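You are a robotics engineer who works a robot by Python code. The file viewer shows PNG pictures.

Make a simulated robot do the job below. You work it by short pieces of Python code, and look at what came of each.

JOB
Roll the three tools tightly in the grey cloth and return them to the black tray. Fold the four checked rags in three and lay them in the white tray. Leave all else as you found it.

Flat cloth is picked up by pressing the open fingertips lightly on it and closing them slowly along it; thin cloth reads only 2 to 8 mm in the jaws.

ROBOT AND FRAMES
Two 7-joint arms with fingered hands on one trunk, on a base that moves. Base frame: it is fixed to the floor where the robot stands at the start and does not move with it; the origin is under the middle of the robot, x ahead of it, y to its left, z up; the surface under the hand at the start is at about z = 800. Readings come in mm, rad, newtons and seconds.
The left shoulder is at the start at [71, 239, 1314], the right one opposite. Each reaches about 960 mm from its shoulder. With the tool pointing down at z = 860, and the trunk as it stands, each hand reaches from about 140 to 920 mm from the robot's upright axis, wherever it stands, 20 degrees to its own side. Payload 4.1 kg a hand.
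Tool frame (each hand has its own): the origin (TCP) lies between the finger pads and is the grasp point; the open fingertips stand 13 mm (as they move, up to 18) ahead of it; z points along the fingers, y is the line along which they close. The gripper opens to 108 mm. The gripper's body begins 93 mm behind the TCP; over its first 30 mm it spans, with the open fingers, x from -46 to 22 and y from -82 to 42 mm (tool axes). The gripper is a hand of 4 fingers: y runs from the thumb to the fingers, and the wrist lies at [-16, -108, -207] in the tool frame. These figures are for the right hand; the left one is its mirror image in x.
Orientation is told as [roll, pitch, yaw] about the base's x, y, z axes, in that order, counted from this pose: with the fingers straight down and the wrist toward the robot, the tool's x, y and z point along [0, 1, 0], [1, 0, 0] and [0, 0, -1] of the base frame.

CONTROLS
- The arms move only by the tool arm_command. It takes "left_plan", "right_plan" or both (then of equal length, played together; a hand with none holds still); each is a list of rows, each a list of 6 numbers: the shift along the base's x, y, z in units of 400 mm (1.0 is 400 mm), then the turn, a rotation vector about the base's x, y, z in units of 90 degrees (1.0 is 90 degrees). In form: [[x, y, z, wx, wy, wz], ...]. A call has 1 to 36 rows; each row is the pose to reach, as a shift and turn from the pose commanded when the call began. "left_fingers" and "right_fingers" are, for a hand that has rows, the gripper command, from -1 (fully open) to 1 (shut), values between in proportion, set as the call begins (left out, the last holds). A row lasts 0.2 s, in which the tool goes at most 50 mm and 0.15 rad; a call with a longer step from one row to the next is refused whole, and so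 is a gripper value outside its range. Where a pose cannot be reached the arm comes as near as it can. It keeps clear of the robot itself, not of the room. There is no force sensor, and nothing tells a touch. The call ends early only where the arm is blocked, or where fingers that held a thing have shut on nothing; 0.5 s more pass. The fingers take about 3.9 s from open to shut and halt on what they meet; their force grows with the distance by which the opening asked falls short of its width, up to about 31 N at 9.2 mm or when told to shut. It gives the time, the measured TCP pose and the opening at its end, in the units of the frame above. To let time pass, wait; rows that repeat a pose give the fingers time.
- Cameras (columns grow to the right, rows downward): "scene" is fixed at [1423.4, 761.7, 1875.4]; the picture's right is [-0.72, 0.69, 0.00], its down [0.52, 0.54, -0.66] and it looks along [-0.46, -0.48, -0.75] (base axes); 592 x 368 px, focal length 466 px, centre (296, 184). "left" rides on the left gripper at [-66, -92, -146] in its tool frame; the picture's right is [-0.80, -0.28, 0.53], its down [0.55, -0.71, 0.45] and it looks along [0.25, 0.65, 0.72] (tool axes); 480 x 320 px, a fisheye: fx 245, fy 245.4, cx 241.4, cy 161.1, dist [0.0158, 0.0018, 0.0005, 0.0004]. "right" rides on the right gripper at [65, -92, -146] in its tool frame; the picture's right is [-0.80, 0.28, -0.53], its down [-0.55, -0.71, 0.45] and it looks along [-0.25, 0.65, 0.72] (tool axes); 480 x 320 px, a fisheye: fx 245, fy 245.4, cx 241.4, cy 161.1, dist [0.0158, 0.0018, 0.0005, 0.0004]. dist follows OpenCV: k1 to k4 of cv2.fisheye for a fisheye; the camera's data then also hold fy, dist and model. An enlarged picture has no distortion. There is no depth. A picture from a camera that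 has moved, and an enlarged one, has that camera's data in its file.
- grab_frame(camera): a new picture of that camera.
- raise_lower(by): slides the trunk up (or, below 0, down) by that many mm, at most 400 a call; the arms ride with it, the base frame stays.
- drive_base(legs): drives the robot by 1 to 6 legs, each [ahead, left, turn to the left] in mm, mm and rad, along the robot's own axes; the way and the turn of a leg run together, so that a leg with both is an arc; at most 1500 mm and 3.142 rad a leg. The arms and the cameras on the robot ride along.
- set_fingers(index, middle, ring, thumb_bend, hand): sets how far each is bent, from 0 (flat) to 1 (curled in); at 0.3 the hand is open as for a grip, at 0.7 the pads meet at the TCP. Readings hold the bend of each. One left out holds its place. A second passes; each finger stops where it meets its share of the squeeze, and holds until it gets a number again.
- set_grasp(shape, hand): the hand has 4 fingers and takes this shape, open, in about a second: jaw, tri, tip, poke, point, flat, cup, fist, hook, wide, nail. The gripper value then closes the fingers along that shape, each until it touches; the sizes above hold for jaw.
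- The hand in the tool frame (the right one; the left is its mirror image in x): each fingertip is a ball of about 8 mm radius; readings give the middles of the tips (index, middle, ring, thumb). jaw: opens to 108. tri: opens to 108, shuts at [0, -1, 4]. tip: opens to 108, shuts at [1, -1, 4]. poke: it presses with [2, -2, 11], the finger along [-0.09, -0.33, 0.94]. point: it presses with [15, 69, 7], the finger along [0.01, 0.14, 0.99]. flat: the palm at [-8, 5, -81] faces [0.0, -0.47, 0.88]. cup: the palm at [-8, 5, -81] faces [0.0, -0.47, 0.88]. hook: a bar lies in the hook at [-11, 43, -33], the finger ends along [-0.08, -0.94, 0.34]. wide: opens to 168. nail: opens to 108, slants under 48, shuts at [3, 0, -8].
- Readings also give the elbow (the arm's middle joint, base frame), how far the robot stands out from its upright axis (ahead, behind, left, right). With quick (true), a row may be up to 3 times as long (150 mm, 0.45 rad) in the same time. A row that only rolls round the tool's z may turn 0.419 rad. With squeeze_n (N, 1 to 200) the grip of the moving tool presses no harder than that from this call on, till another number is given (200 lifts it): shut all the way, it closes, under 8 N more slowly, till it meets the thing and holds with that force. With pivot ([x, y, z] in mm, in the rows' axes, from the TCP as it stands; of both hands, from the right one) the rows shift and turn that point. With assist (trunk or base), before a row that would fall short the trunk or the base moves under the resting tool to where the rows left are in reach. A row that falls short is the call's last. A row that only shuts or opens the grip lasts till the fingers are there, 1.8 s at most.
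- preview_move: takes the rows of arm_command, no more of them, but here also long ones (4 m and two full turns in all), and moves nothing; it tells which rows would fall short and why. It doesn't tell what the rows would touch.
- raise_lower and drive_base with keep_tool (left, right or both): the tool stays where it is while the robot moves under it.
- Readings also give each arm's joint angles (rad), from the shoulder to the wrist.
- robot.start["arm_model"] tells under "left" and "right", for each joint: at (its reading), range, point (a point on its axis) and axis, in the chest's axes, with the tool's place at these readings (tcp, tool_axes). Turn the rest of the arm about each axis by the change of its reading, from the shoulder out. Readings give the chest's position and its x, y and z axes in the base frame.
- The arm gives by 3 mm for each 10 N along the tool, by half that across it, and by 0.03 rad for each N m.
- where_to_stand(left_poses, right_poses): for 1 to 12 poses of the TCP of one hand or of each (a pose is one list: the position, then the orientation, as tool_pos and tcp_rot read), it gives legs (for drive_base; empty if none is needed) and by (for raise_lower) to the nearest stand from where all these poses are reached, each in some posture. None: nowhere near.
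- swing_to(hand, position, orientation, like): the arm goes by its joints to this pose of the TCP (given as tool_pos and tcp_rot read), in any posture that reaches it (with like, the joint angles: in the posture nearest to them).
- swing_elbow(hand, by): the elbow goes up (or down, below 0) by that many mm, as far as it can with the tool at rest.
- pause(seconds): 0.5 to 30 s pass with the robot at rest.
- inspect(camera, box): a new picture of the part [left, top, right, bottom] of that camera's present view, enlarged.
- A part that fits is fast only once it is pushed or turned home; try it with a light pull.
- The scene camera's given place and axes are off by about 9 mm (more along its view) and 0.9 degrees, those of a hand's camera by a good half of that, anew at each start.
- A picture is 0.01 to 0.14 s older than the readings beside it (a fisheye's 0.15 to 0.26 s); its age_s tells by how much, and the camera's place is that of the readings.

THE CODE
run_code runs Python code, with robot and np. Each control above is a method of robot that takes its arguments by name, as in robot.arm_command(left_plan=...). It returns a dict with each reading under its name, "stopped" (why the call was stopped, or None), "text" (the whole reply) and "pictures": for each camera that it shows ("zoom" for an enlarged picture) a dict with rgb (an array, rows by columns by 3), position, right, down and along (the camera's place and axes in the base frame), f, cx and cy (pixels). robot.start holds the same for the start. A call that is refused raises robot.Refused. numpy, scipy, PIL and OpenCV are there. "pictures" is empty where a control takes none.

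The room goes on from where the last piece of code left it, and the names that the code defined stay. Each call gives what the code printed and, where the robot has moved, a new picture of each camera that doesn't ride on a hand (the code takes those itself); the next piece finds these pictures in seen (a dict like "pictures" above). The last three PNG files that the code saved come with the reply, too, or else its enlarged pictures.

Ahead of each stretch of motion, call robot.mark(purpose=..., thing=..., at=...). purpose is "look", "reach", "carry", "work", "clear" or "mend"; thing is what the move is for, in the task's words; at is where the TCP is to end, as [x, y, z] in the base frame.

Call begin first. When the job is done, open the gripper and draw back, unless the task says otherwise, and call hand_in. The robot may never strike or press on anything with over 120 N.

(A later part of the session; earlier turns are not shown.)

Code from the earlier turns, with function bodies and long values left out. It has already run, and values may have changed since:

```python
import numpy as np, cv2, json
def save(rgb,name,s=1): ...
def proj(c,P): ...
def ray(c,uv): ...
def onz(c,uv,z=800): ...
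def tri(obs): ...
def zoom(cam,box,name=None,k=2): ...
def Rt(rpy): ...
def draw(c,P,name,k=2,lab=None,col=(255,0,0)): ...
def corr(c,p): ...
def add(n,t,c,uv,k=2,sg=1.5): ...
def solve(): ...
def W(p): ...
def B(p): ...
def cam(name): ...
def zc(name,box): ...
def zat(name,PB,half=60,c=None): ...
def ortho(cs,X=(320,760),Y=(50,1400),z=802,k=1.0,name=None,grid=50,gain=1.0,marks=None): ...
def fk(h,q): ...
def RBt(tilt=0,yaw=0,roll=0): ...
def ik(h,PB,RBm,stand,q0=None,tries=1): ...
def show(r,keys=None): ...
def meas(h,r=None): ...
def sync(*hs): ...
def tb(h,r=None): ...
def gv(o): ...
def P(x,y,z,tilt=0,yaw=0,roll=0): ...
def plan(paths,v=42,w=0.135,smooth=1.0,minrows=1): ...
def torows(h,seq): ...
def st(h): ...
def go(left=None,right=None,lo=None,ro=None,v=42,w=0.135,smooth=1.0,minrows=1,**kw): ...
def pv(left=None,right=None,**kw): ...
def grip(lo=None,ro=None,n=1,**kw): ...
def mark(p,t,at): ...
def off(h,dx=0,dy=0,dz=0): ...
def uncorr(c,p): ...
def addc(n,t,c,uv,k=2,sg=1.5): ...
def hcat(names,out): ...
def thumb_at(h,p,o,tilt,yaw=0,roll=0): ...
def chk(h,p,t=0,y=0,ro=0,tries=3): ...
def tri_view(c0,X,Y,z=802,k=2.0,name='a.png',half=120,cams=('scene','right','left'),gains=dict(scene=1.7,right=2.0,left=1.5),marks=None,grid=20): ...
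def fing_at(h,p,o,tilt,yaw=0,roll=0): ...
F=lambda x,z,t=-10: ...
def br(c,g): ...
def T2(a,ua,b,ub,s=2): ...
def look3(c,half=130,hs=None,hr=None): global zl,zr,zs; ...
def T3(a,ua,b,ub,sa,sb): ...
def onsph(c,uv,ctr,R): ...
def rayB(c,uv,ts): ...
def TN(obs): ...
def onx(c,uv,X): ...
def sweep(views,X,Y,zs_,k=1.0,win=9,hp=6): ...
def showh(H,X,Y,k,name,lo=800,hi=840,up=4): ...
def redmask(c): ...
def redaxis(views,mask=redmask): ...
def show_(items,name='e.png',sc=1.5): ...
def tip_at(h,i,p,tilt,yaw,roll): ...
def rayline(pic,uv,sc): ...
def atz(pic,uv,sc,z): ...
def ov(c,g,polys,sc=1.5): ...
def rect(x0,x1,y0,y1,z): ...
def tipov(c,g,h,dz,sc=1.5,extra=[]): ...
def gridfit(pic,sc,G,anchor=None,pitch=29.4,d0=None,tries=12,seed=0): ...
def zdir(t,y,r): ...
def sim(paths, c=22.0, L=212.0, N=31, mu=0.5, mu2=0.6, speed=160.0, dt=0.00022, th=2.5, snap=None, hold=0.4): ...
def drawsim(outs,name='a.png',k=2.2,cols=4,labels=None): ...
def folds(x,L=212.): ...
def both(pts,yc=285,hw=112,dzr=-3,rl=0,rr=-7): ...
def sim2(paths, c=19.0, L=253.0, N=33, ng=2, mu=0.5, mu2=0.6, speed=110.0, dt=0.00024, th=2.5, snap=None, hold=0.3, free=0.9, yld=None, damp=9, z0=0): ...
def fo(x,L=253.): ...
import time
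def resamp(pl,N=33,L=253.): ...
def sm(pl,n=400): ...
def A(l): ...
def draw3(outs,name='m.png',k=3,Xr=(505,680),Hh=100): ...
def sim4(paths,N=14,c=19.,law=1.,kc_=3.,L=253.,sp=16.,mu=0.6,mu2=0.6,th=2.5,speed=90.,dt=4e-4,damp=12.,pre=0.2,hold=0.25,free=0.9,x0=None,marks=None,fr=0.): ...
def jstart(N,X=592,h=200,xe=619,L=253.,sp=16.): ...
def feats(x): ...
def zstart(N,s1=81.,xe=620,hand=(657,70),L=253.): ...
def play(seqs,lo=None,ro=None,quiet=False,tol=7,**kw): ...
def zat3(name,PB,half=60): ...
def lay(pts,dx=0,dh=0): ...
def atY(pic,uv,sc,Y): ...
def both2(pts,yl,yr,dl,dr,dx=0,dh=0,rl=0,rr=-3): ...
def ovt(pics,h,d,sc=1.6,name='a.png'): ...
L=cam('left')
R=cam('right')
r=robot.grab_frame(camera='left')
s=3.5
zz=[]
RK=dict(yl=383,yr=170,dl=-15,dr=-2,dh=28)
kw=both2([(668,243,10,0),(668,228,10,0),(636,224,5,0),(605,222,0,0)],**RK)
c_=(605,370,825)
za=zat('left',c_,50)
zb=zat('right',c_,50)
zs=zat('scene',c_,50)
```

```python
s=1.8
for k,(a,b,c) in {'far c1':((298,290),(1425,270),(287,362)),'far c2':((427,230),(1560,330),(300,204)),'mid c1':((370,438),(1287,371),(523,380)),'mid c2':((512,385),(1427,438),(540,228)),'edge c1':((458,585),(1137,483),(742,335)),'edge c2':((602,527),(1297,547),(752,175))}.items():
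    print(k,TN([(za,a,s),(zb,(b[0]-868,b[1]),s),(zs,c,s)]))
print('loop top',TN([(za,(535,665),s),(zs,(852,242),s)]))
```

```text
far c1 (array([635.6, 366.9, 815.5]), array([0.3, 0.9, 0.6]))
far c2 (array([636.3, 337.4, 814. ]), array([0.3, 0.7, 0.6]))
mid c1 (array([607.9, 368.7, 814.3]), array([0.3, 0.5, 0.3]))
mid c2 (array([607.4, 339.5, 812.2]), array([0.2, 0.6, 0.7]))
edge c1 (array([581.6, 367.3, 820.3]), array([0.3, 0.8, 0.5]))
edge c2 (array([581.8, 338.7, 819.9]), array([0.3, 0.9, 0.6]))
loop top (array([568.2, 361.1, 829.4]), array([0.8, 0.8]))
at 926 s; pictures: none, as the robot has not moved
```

```python
RK=dict(yl=383,yr=170,dl=-15,dr=-2,dh=7)
kw=both2([(668,246,10,0),(668,229,10,0),(640,224,5,0),(610,222,0,0)],**RK)
pv(**kw,v=10)
mark('work','red checked rag',(610,383,1023))
r=go(**kw,v=10)
L=cam('left'); R=cam('right'); zs=zat3('scene',(615,290,845),95)
show_([(L,1.6),(R,2.2)],'a.png',2)
show_([(zs,1.7)],'c.png',2)
```

```text
every row is in reach
left fingertips at the last pose, as now bent (base frame): [[698.0, -168.0, 1019.0], [708.0, -152.0, 1020.0], [722.0, -141.0, 1023.0], [695.0, -154.0, 1019.0]]
right fingertips at the last pose, as now bent (base frame): [[560.0, -308.0, 1031.0], [545.0, -319.0, 1033.0], [533.0, -332.0, 1037.0], [547.0, -305.0, 1033.0]]
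t929.8 left [ 610.8  380.  1023. ] err [ 0.8 -3.   0. ] tilt 0.3 yaw 0.1 roll -0.3 open 0.0 tips [[613.6, 371.1, 1019.1], [608.2, 390.2, 1019.4], [610.9, 408.1, 1023.3], [600.9, 378.2, 1019.2]]
t929.8 right [ 610.7  168.7 1036.1] err [ 0.7 -1.3  0.1] tilt 0.3 yaw 0.2 roll -2.8 open 0.0 tips [[613.6, 177.0, 1030.9], [610.7, 158.6, 1033.0], [611.5, 140.9, 1037.2], [603.6, 169.4, 1032.1]]
at 930 s; pictures: scene, a.png, c.png
```

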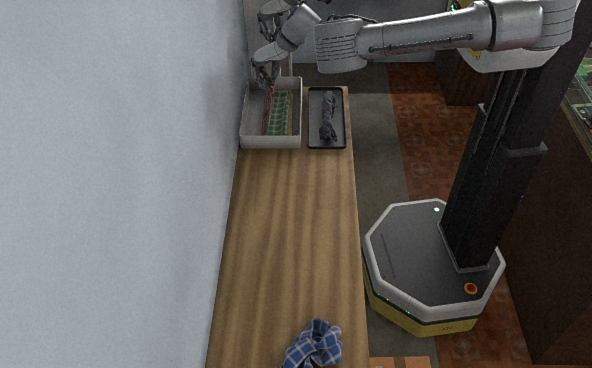

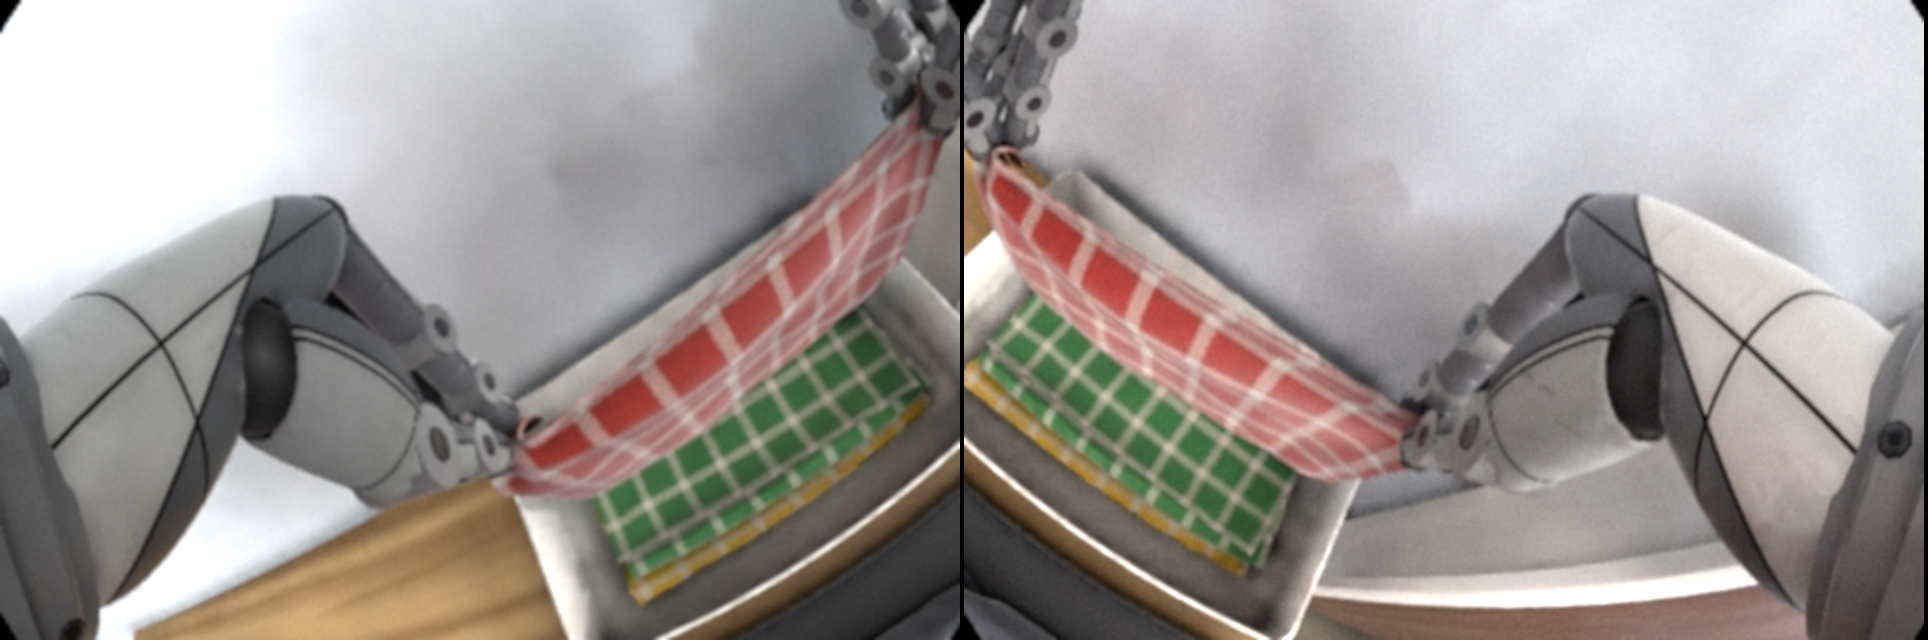

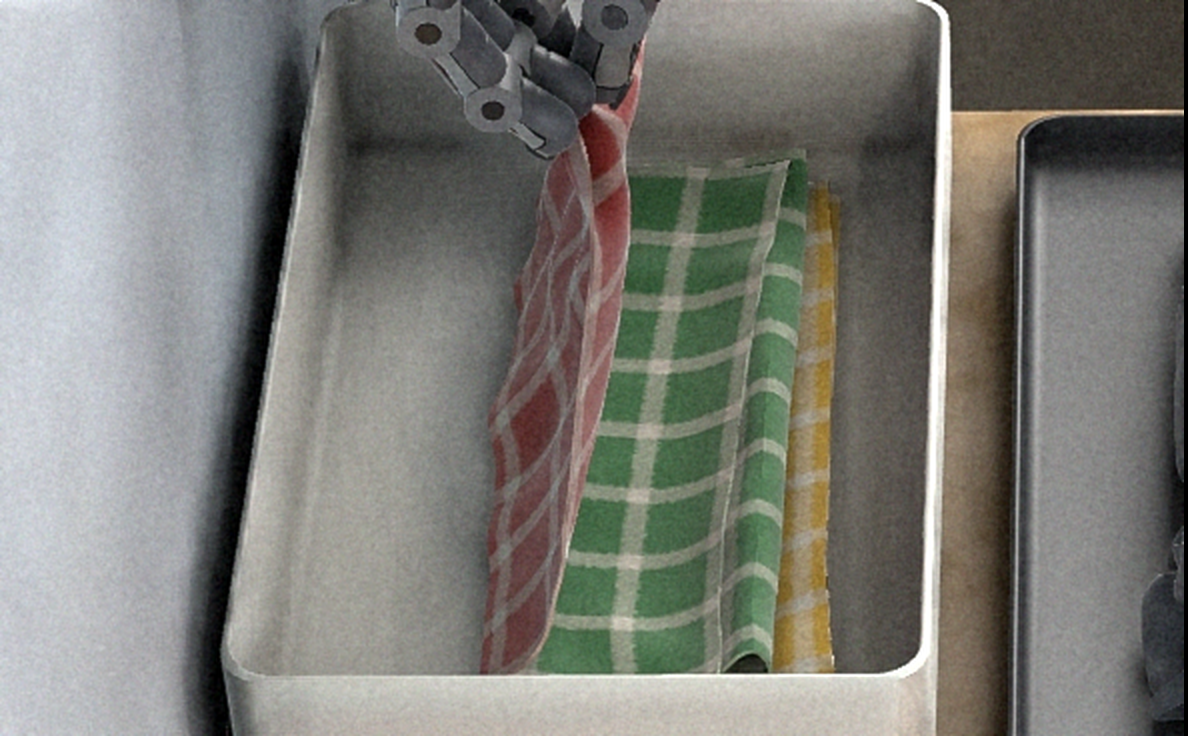

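```python
sync('left','right')
RK=dict(yl=380.5,yr=169,dl=-15,dr=-2,dh=7)
r=go(**both2([(596,222,0,0),(581,199,0,0),(563,166,0,0)],**RK),v=10)
L=cam('left'); R=cam('right'); zs=zat3('scene',(595,290,840),95)
show_([(L,1.6),(R,2.2)],'a.png',2)
show_([(zs,1.7)],'c.png',2)
```

```text
t932.2 left [563.1 380.8 967.5] err [0.1 0.3 0.5] tilt 0.2 yaw 0.1 roll 0.2 open 0.0 tips [[565.9, 371.9, 963.5], [560.5, 391.0, 964.0], [563.1, 408.9, 968.0], [553.2, 379.0, 963.7]]
t932.2 right [563.3 169.6 980.7] err [0.3 0.6 0.7] tilt -0.3 yaw 0.3 roll -2.6 open 0.0 tips [[566.1, 177.9, 975.5], [563.3, 159.4, 977.6], [564.2, 141.8, 981.6], [556.2, 170.2, 976.8]]
at 932 s; pictures: scene, a.png, c.png
```

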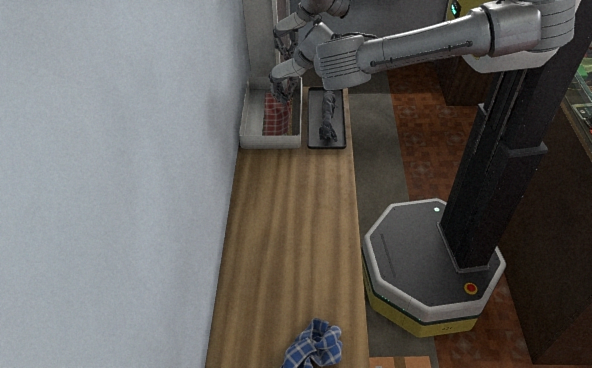

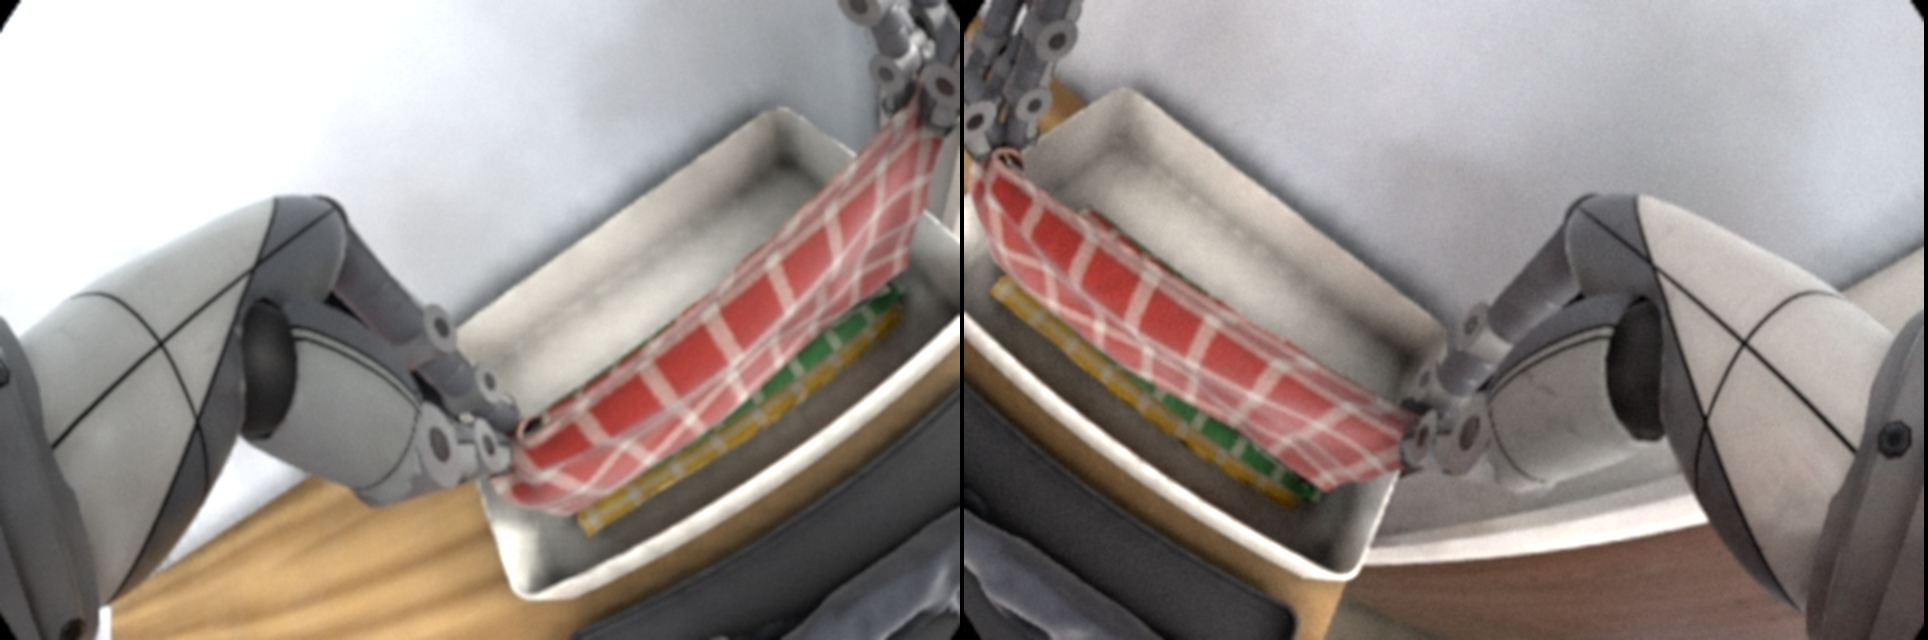

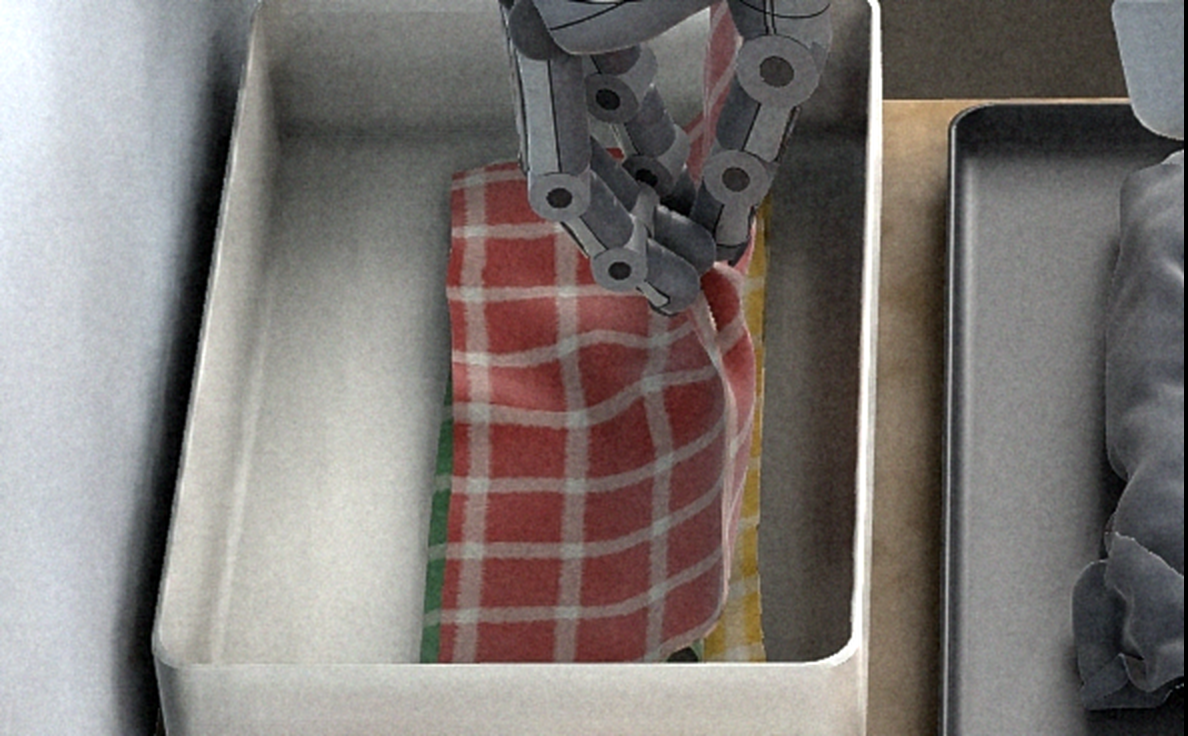

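```python
def both2(pts,yl,yr,dl,dr,dx=0,dh=0,rl=0,rr=-3,dxr=0):
    "pts: (x,h,tilt,cloth direction from vertical); dl, dr: extra hang length of each side over 237"
    def side(y,d,ro,e): return [P(x+dx+e+d*np.sin(np.radians(a)),y,809+h+dh+d*np.cos(np.radians(a)),t,0,ro) for x,h,t,a in pts]
    return dict(left=side(yl,dl,rl,0),right=side(yr,dr,rr,dxr))
RK=dict(yl=380.5,yr=169,dl=-15,dr=-2,dh=11,dxr=6)
kw=both2([(594,135,3,12),(660,70,12,28),(677,50,17,30)],**RK)
pv(**kw,v=13)
r=go(**kw,v=13)
L=cam('left'); R=cam('right'); zs=zat3('scene',(600,290,840),95)
show_([(L,1.6),(R,2.2)],'a.png',2)
show_([(zs,1.7)],'c.png',2)
```

```text
every row is in reach
left fingertips at the last pose, as now bent (base frame): [[740.0, -210.0, 854.0], [750.0, -193.0, 853.0], [764.0, -182.0, 857.0], [738.0, -196.0, 850.0]]
right fingertips at the last pose, as now bent (base frame): [[611.0, -359.0, 865.0], [596.0, -370.0, 866.0], [583.0, -382.0, 870.0], [599.0, -357.0, 863.0]]
t935.7 left [669.  380.2 857. ] err [-0.5 -0.3 -0. ] tilt 16.8 yaw 0.0 roll 0.2 open 0.0 tips [[672.8, 371.3, 853.9], [667.5, 390.4, 852.9], [668.9, 408.3, 857.5], [660.6, 378.4, 850.5]]
t935.7 right [681.1 168.9 868.3] err [-0.9 -0.1  0. ] tilt 16.6 yaw -0.1 roll -2.6 open 0.0 tips [[685.4, 177.1, 864.2], [682.0, 158.7, 865.3], [681.5, 141.1, 869.4], [675.4, 169.6, 862.5]]
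at 936 s; pictures: scene, a.png, c.png
```

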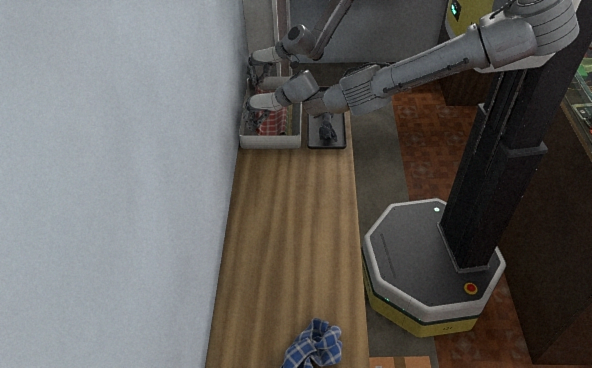

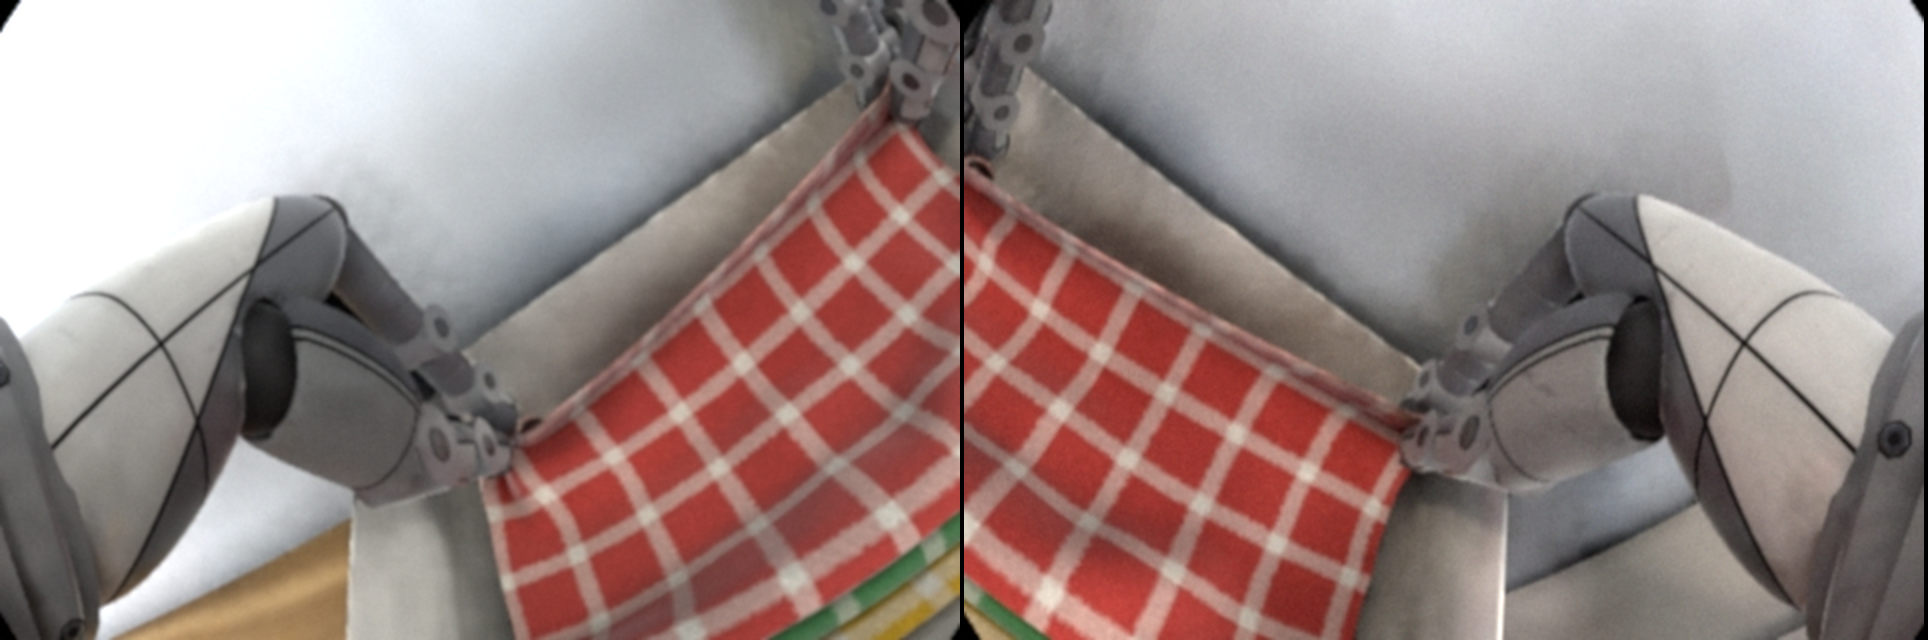

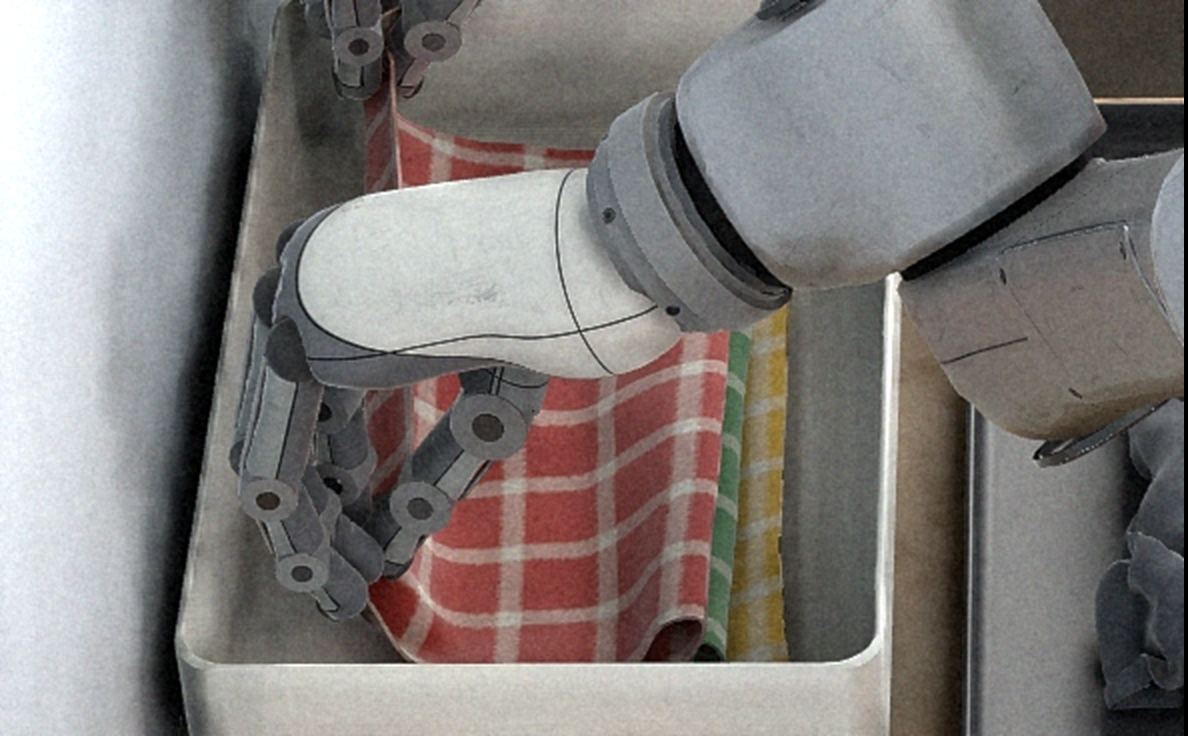

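```python
for a,b in zip([(703,303),(742,363),(788,413),(832,467),(890,517)],[(1137,290),(1101,351),(1059,410),(1017,468),(970,525)]):
    print('c4',T3(L,a,R,(b[0]-964,b[1]),2,2))
for a,b in zip([(815,205),(853,262),(908,315)],[(1275,370),(1236,434),(1203,500)]):
    print('c6',T3(L,a,R,(b[0]-964,b[1]),2,2))
for a,b in zip([(578,412),(614,457),(648,515)],[(1015,215),(985,262),(950,312)][:2]):
    print('c2',T3(L,a,R,(b[0]-964,b[1]),2,2))
print('fold', atz(zs,(712,520),2,832), atz(zs,(703,630),2,832), atz(zs,(728,350),2,832))
```

```text
c4 (array([675.7, 286.2, 842.1]), 0.1)
c4 (array([659. , 285.7, 821. ]), 0.4)
c4 (array([631. , 283.4, 818.1]), 0.1)
c4 (array([605.5, 282.3, 816.8]), 0.2)
c4 (array([578.4, 279.8, 828.8]), 1.0)
c6 (array([677.9, 227.4, 847.8]), 1.1)
c6 (array([660.7, 226.6, 826.9]), 0.1)
c6 (array([633.9, 224.7, 817.6]), 1.4)
c2 (array([672. , 348.6, 834. ]), 0.0)
c2 (array([653.3, 345. , 822.9]), 0.6)
fold [567.8  347.82 832.  ] [568.69 396.25 832.  ] [566.64 269.55 832.  ]
at 936 s; pictures: none, as the robot has not moved
```

```python
RK=dict(yl=380.5,yr=169,dl=-15,dr=-2,dh=12,dx=-2,dxr=6)
r=go(**both2([(662,51,15,5),(635,50,15,-15),(613,42,15,-35),(597,28,15,-50)],**RK),v=11)
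L=cam('left'); R=cam('right'); zs=zat3('scene',(600,340,830),65)
show_([(L,1.6),(R,2.2)],'a.png',2)
z2=zat('right',(605,385,835),50); z3=zat('left',(605,175,835),50)
show_([(zs,1.8),(z2,2.3),(z3,1.7)],'b.png',1.2)
```

```text
t938.1 left [605.7 381.1 839. ] err [-0.8  0.6 -0.4] tilt 14.9 yaw 0.1 roll 0.0 open 0.0 tips [[609.5, 372.2, 835.9], [604.1, 391.3, 834.9], [605.7, 409.2, 839.4], [597.1, 379.3, 832.8]]
t938.1 right [602.6 169.  848. ] err [ 0.1 -0.   0.3] tilt 14.8 yaw 0.2 roll -2.8 open 0.0 tips [[606.7, 177.3, 843.7], [603.4, 158.8, 845.0], [603.2, 141.2, 849.2], [596.7, 169.7, 842.4]]
at 938 s; pictures: scene, a.png, b.png
```

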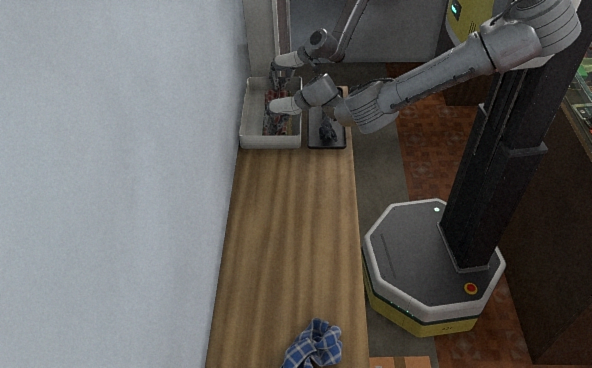

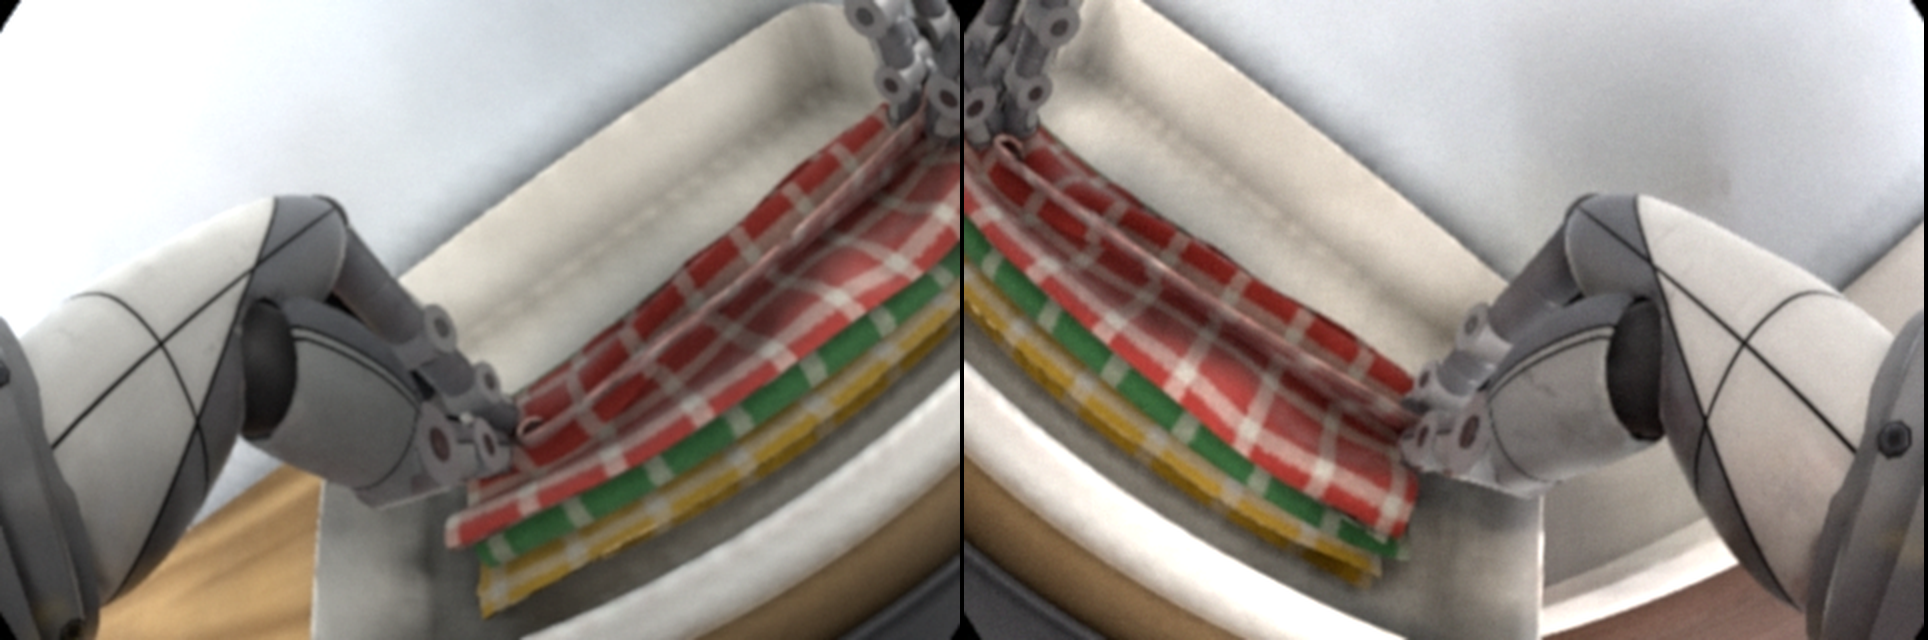

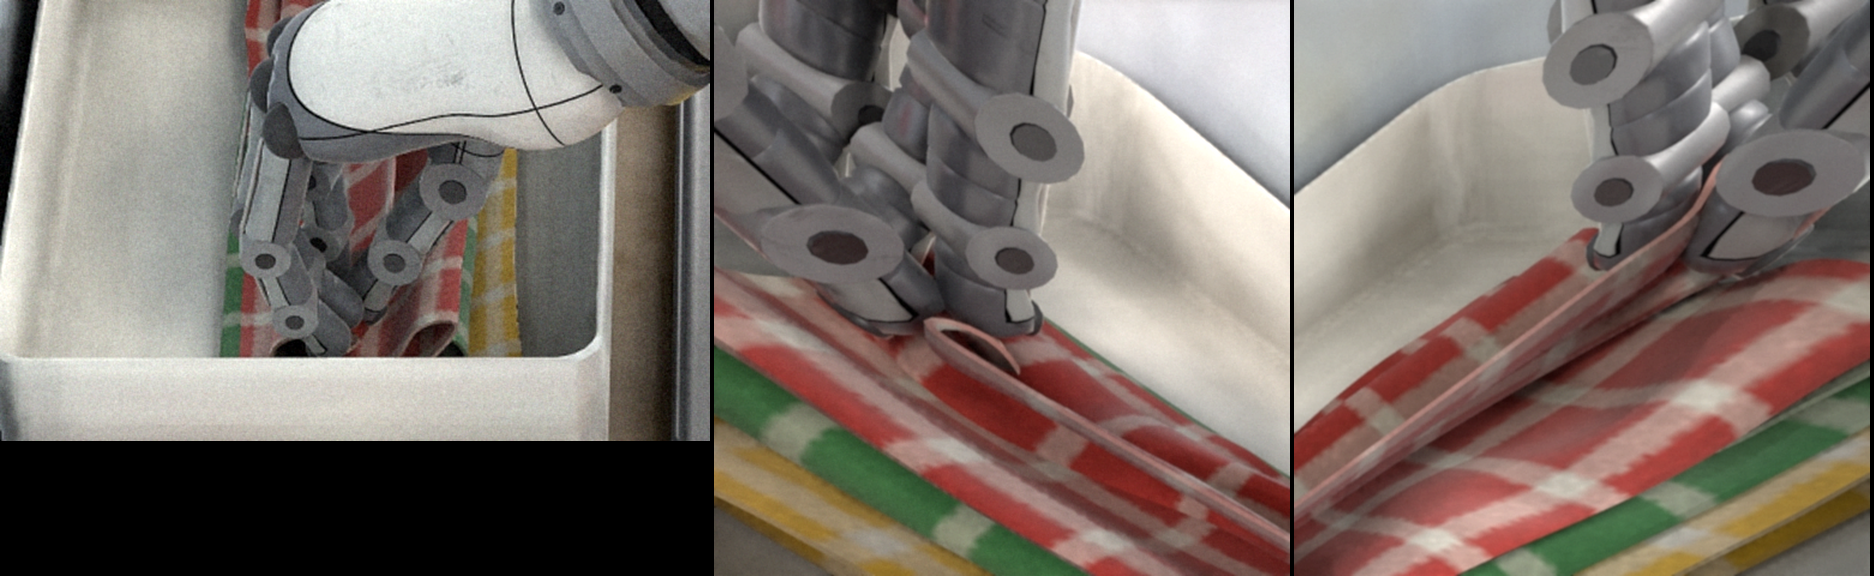

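```python
za=zat('left',(605,325,835),45); zb=zat('right',(605,325,835),45)
show_([(za,1.7),(zb,2.3)],'a.png',1.9)
```

```text
at 938 s; pictures: a.png
```

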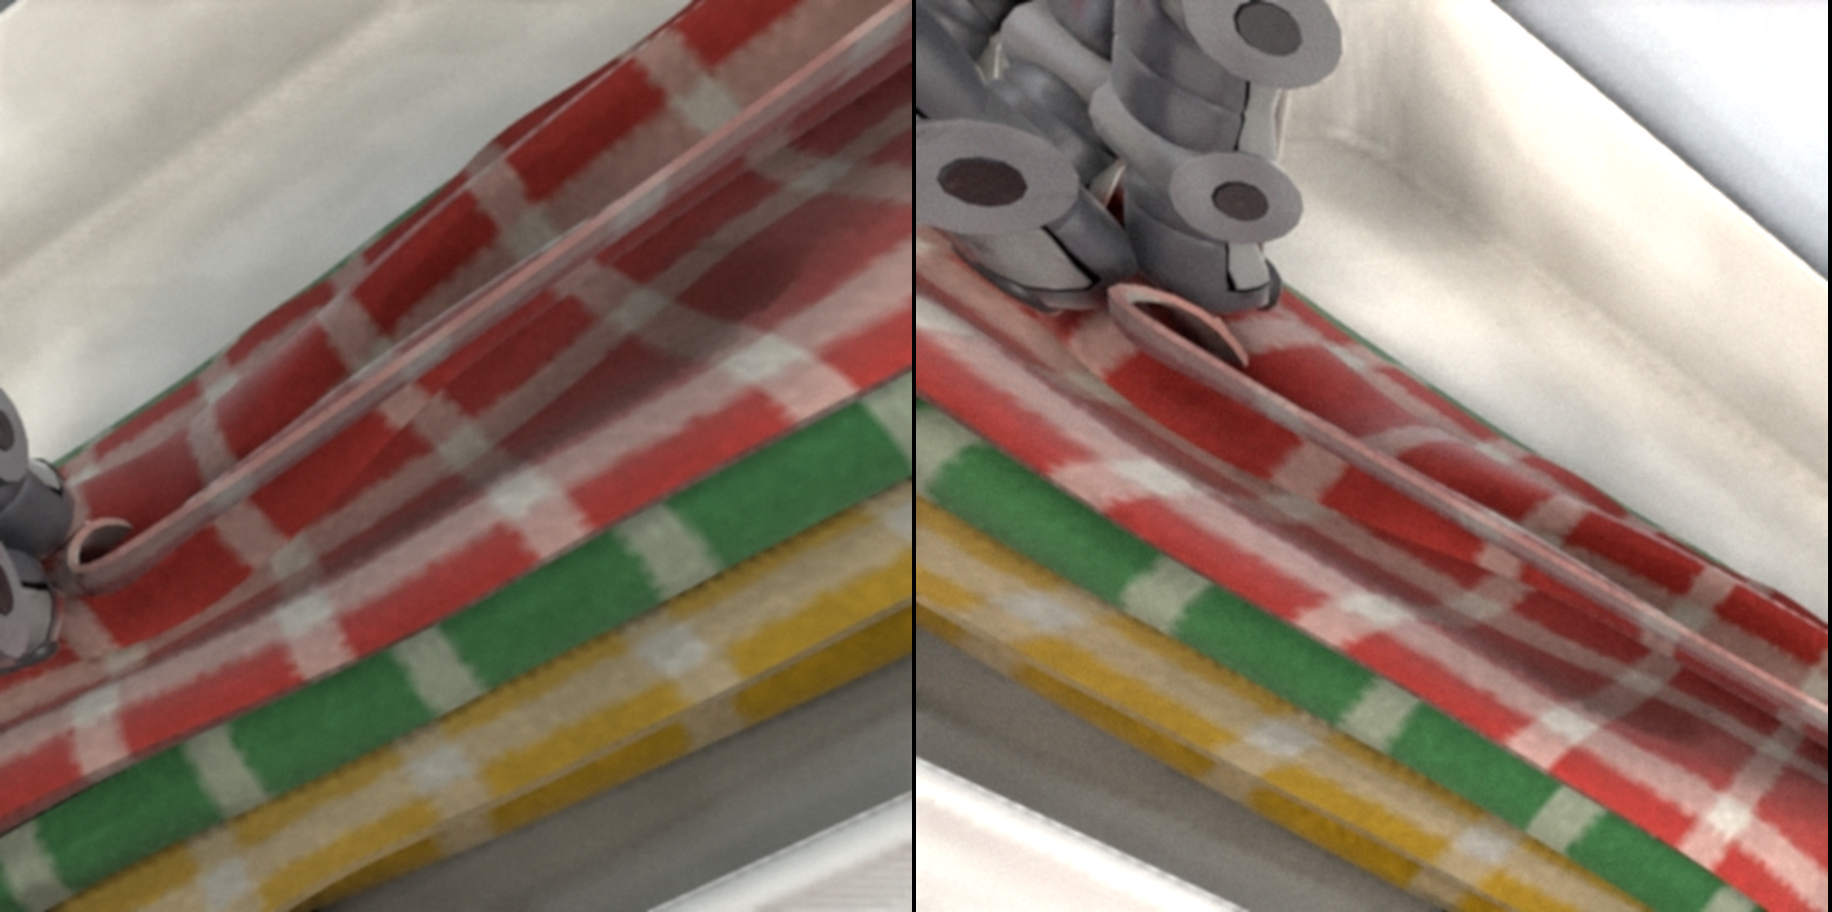

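```python
r=go(left=[P(597,381,846,16,0,0),P(587,381,850,17,0,0)],right=[P(598,169,851,16,0,-3),P(594,169,852,17,0,-3)],v=6)
L=cam('left'); R=cam('right'); zs=zat3('scene',(600,340,830),65)
show_([(L,1.6),(R,2.2)],'a.png',2)
za=zat('left',(600,325,835),45); zb=zat('right',(600,325,835),45)
show_([(za,1.7),(zb,2.3),(zs,1.8)],'b.png',1.2)
```

```text
t939.6 left [586.4 381.6 849.7] err [-0.6  0.6 -0.3] tilt 16.9 yaw 0.2 roll 0.1 open 0.0 tips [[590.3, 372.7, 846.7], [584.9, 391.8, 845.6], [586.3, 409.7, 850.2], [578.0, 379.8, 843.2]]
t939.6 right [593.5 169.  852.4] err [-0.5 -0.   0.4] tilt 16.8 yaw -0.1 roll -2.7 open 0.0 tips [[597.8, 177.3, 848.3], [594.4, 158.8, 849.4], [594.0, 141.2, 853.6], [587.9, 169.7, 846.6]]
at 940 s; pictures: scene, a.png, b.png
```

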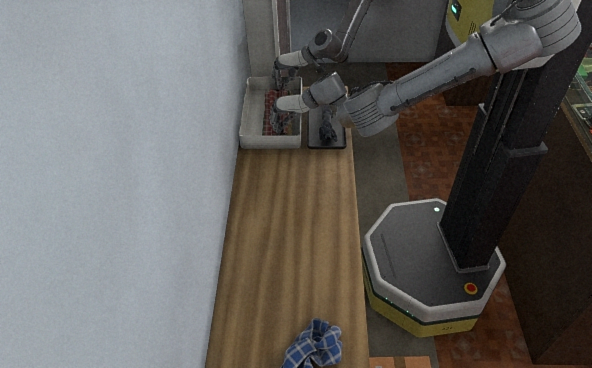

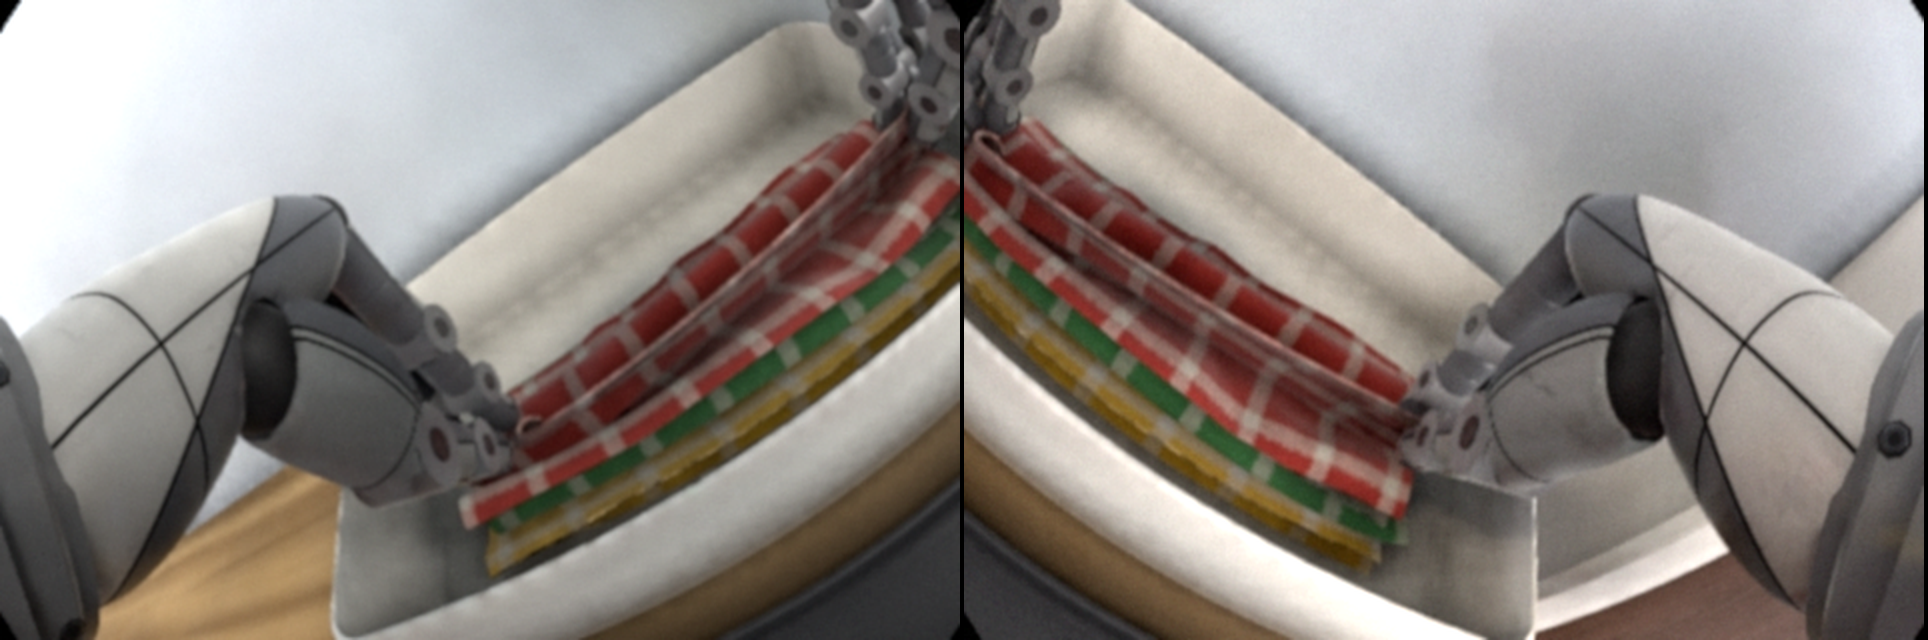

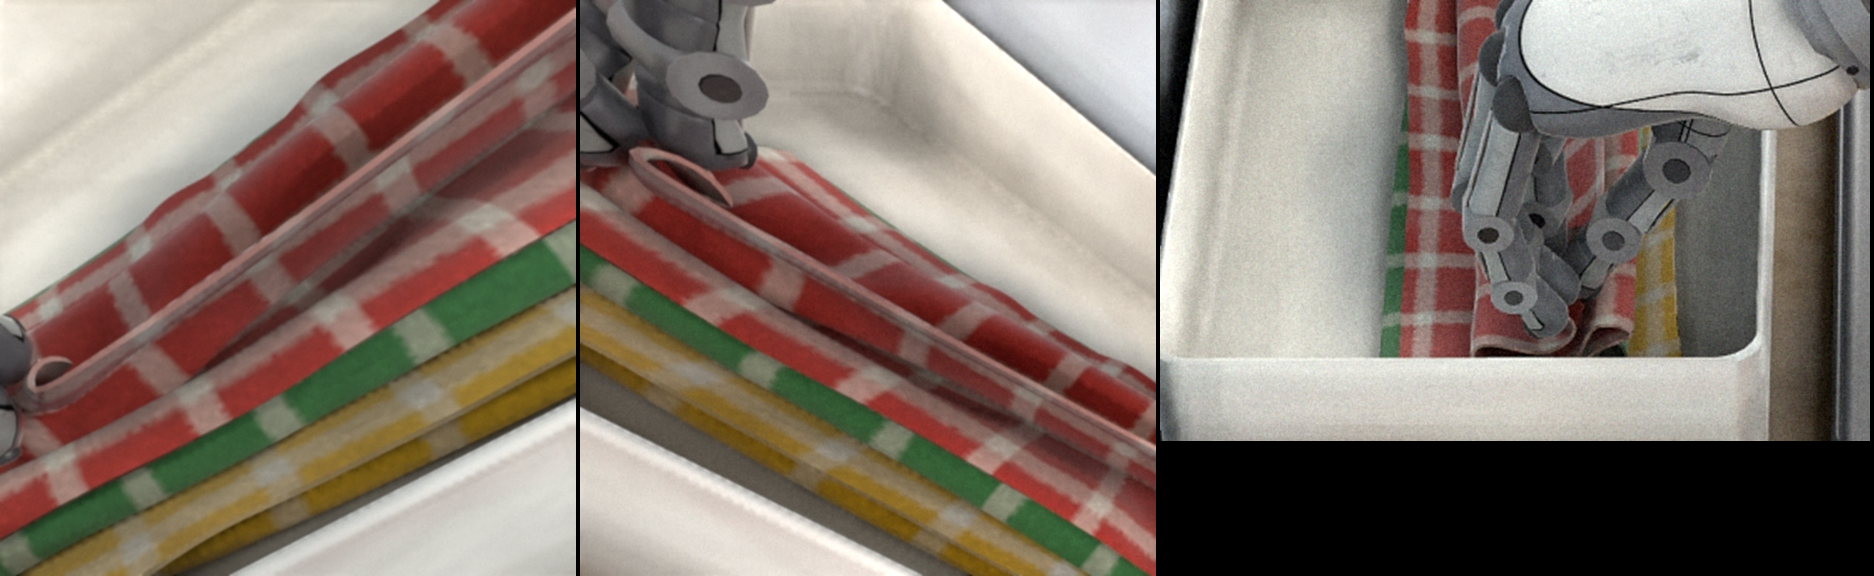

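```python
RK=dict(yl=380.5,yr=169,dl=-12,dr=-2,dh=11,dx=0,dxr=4)
mark('mend','red checked rag',(612,381,838))
r=go(**both2([(615,48,16,-30),(645,56,16,0),(676,48,17,30)],**RK),v=14)
r=go(**both2([(660,45,16,5),(637,43,16,-15),(618,36,16,-35),(604,27,16,-50)],**RK),v=10)
L=cam('left'); R=cam('right'); zs=zat3('scene',(610,340,830),65)
show_([(L,1.6),(R,2.2)],'a.png',2)
za=zat('left',(610,325,835),45); zb=zat('right',(610,325,835),45)
show_([(za,1.7),(zb,2.3)],'b.png',1.7); show_([(zs,1.8)],'c.png',2)
```

```text
t941.7 left [669.5 380.8 857.2] err [-0.5  0.3 -0.4] tilt 16.6 yaw 0.1 roll -0.0 open 0.0 tips [[673.3, 372.0, 854.2], [668.0, 391.0, 853.1], [669.4, 408.9, 857.6], [661.1, 379.0, 850.7]]
t941.7 right [678.8 169.2 866.8] err [-0.2  0.2  0.5] tilt 16.6 yaw 0.2 roll -2.8 open 0.0 tips [[683.0, 177.5, 862.6], [679.7, 159.0, 863.8], [679.3, 141.4, 868.0], [673.1, 169.9, 861.0]]
t944.0 left [612.8 381.1 838.8] err [-0.4  0.6 -0.5] tilt 16.2 yaw 0.1 roll -0.1 open 0.0 tips [[616.6, 372.2, 835.8], [611.3, 391.3, 834.7], [612.7, 409.2, 839.2], [604.3, 379.3, 832.4]]
t944.0 right [609.7 169.3 846.1] err [0.1 0.3 0.4] tilt 16.1 yaw 0.2 roll -2.8 open 0.0 tips [[613.9, 177.6, 841.9], [610.6, 159.1, 843.1], [610.2, 141.5, 847.3], [603.9, 170.0, 840.3]]
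at 944 s; pictures: scene, a.png, b.png, c.png
```

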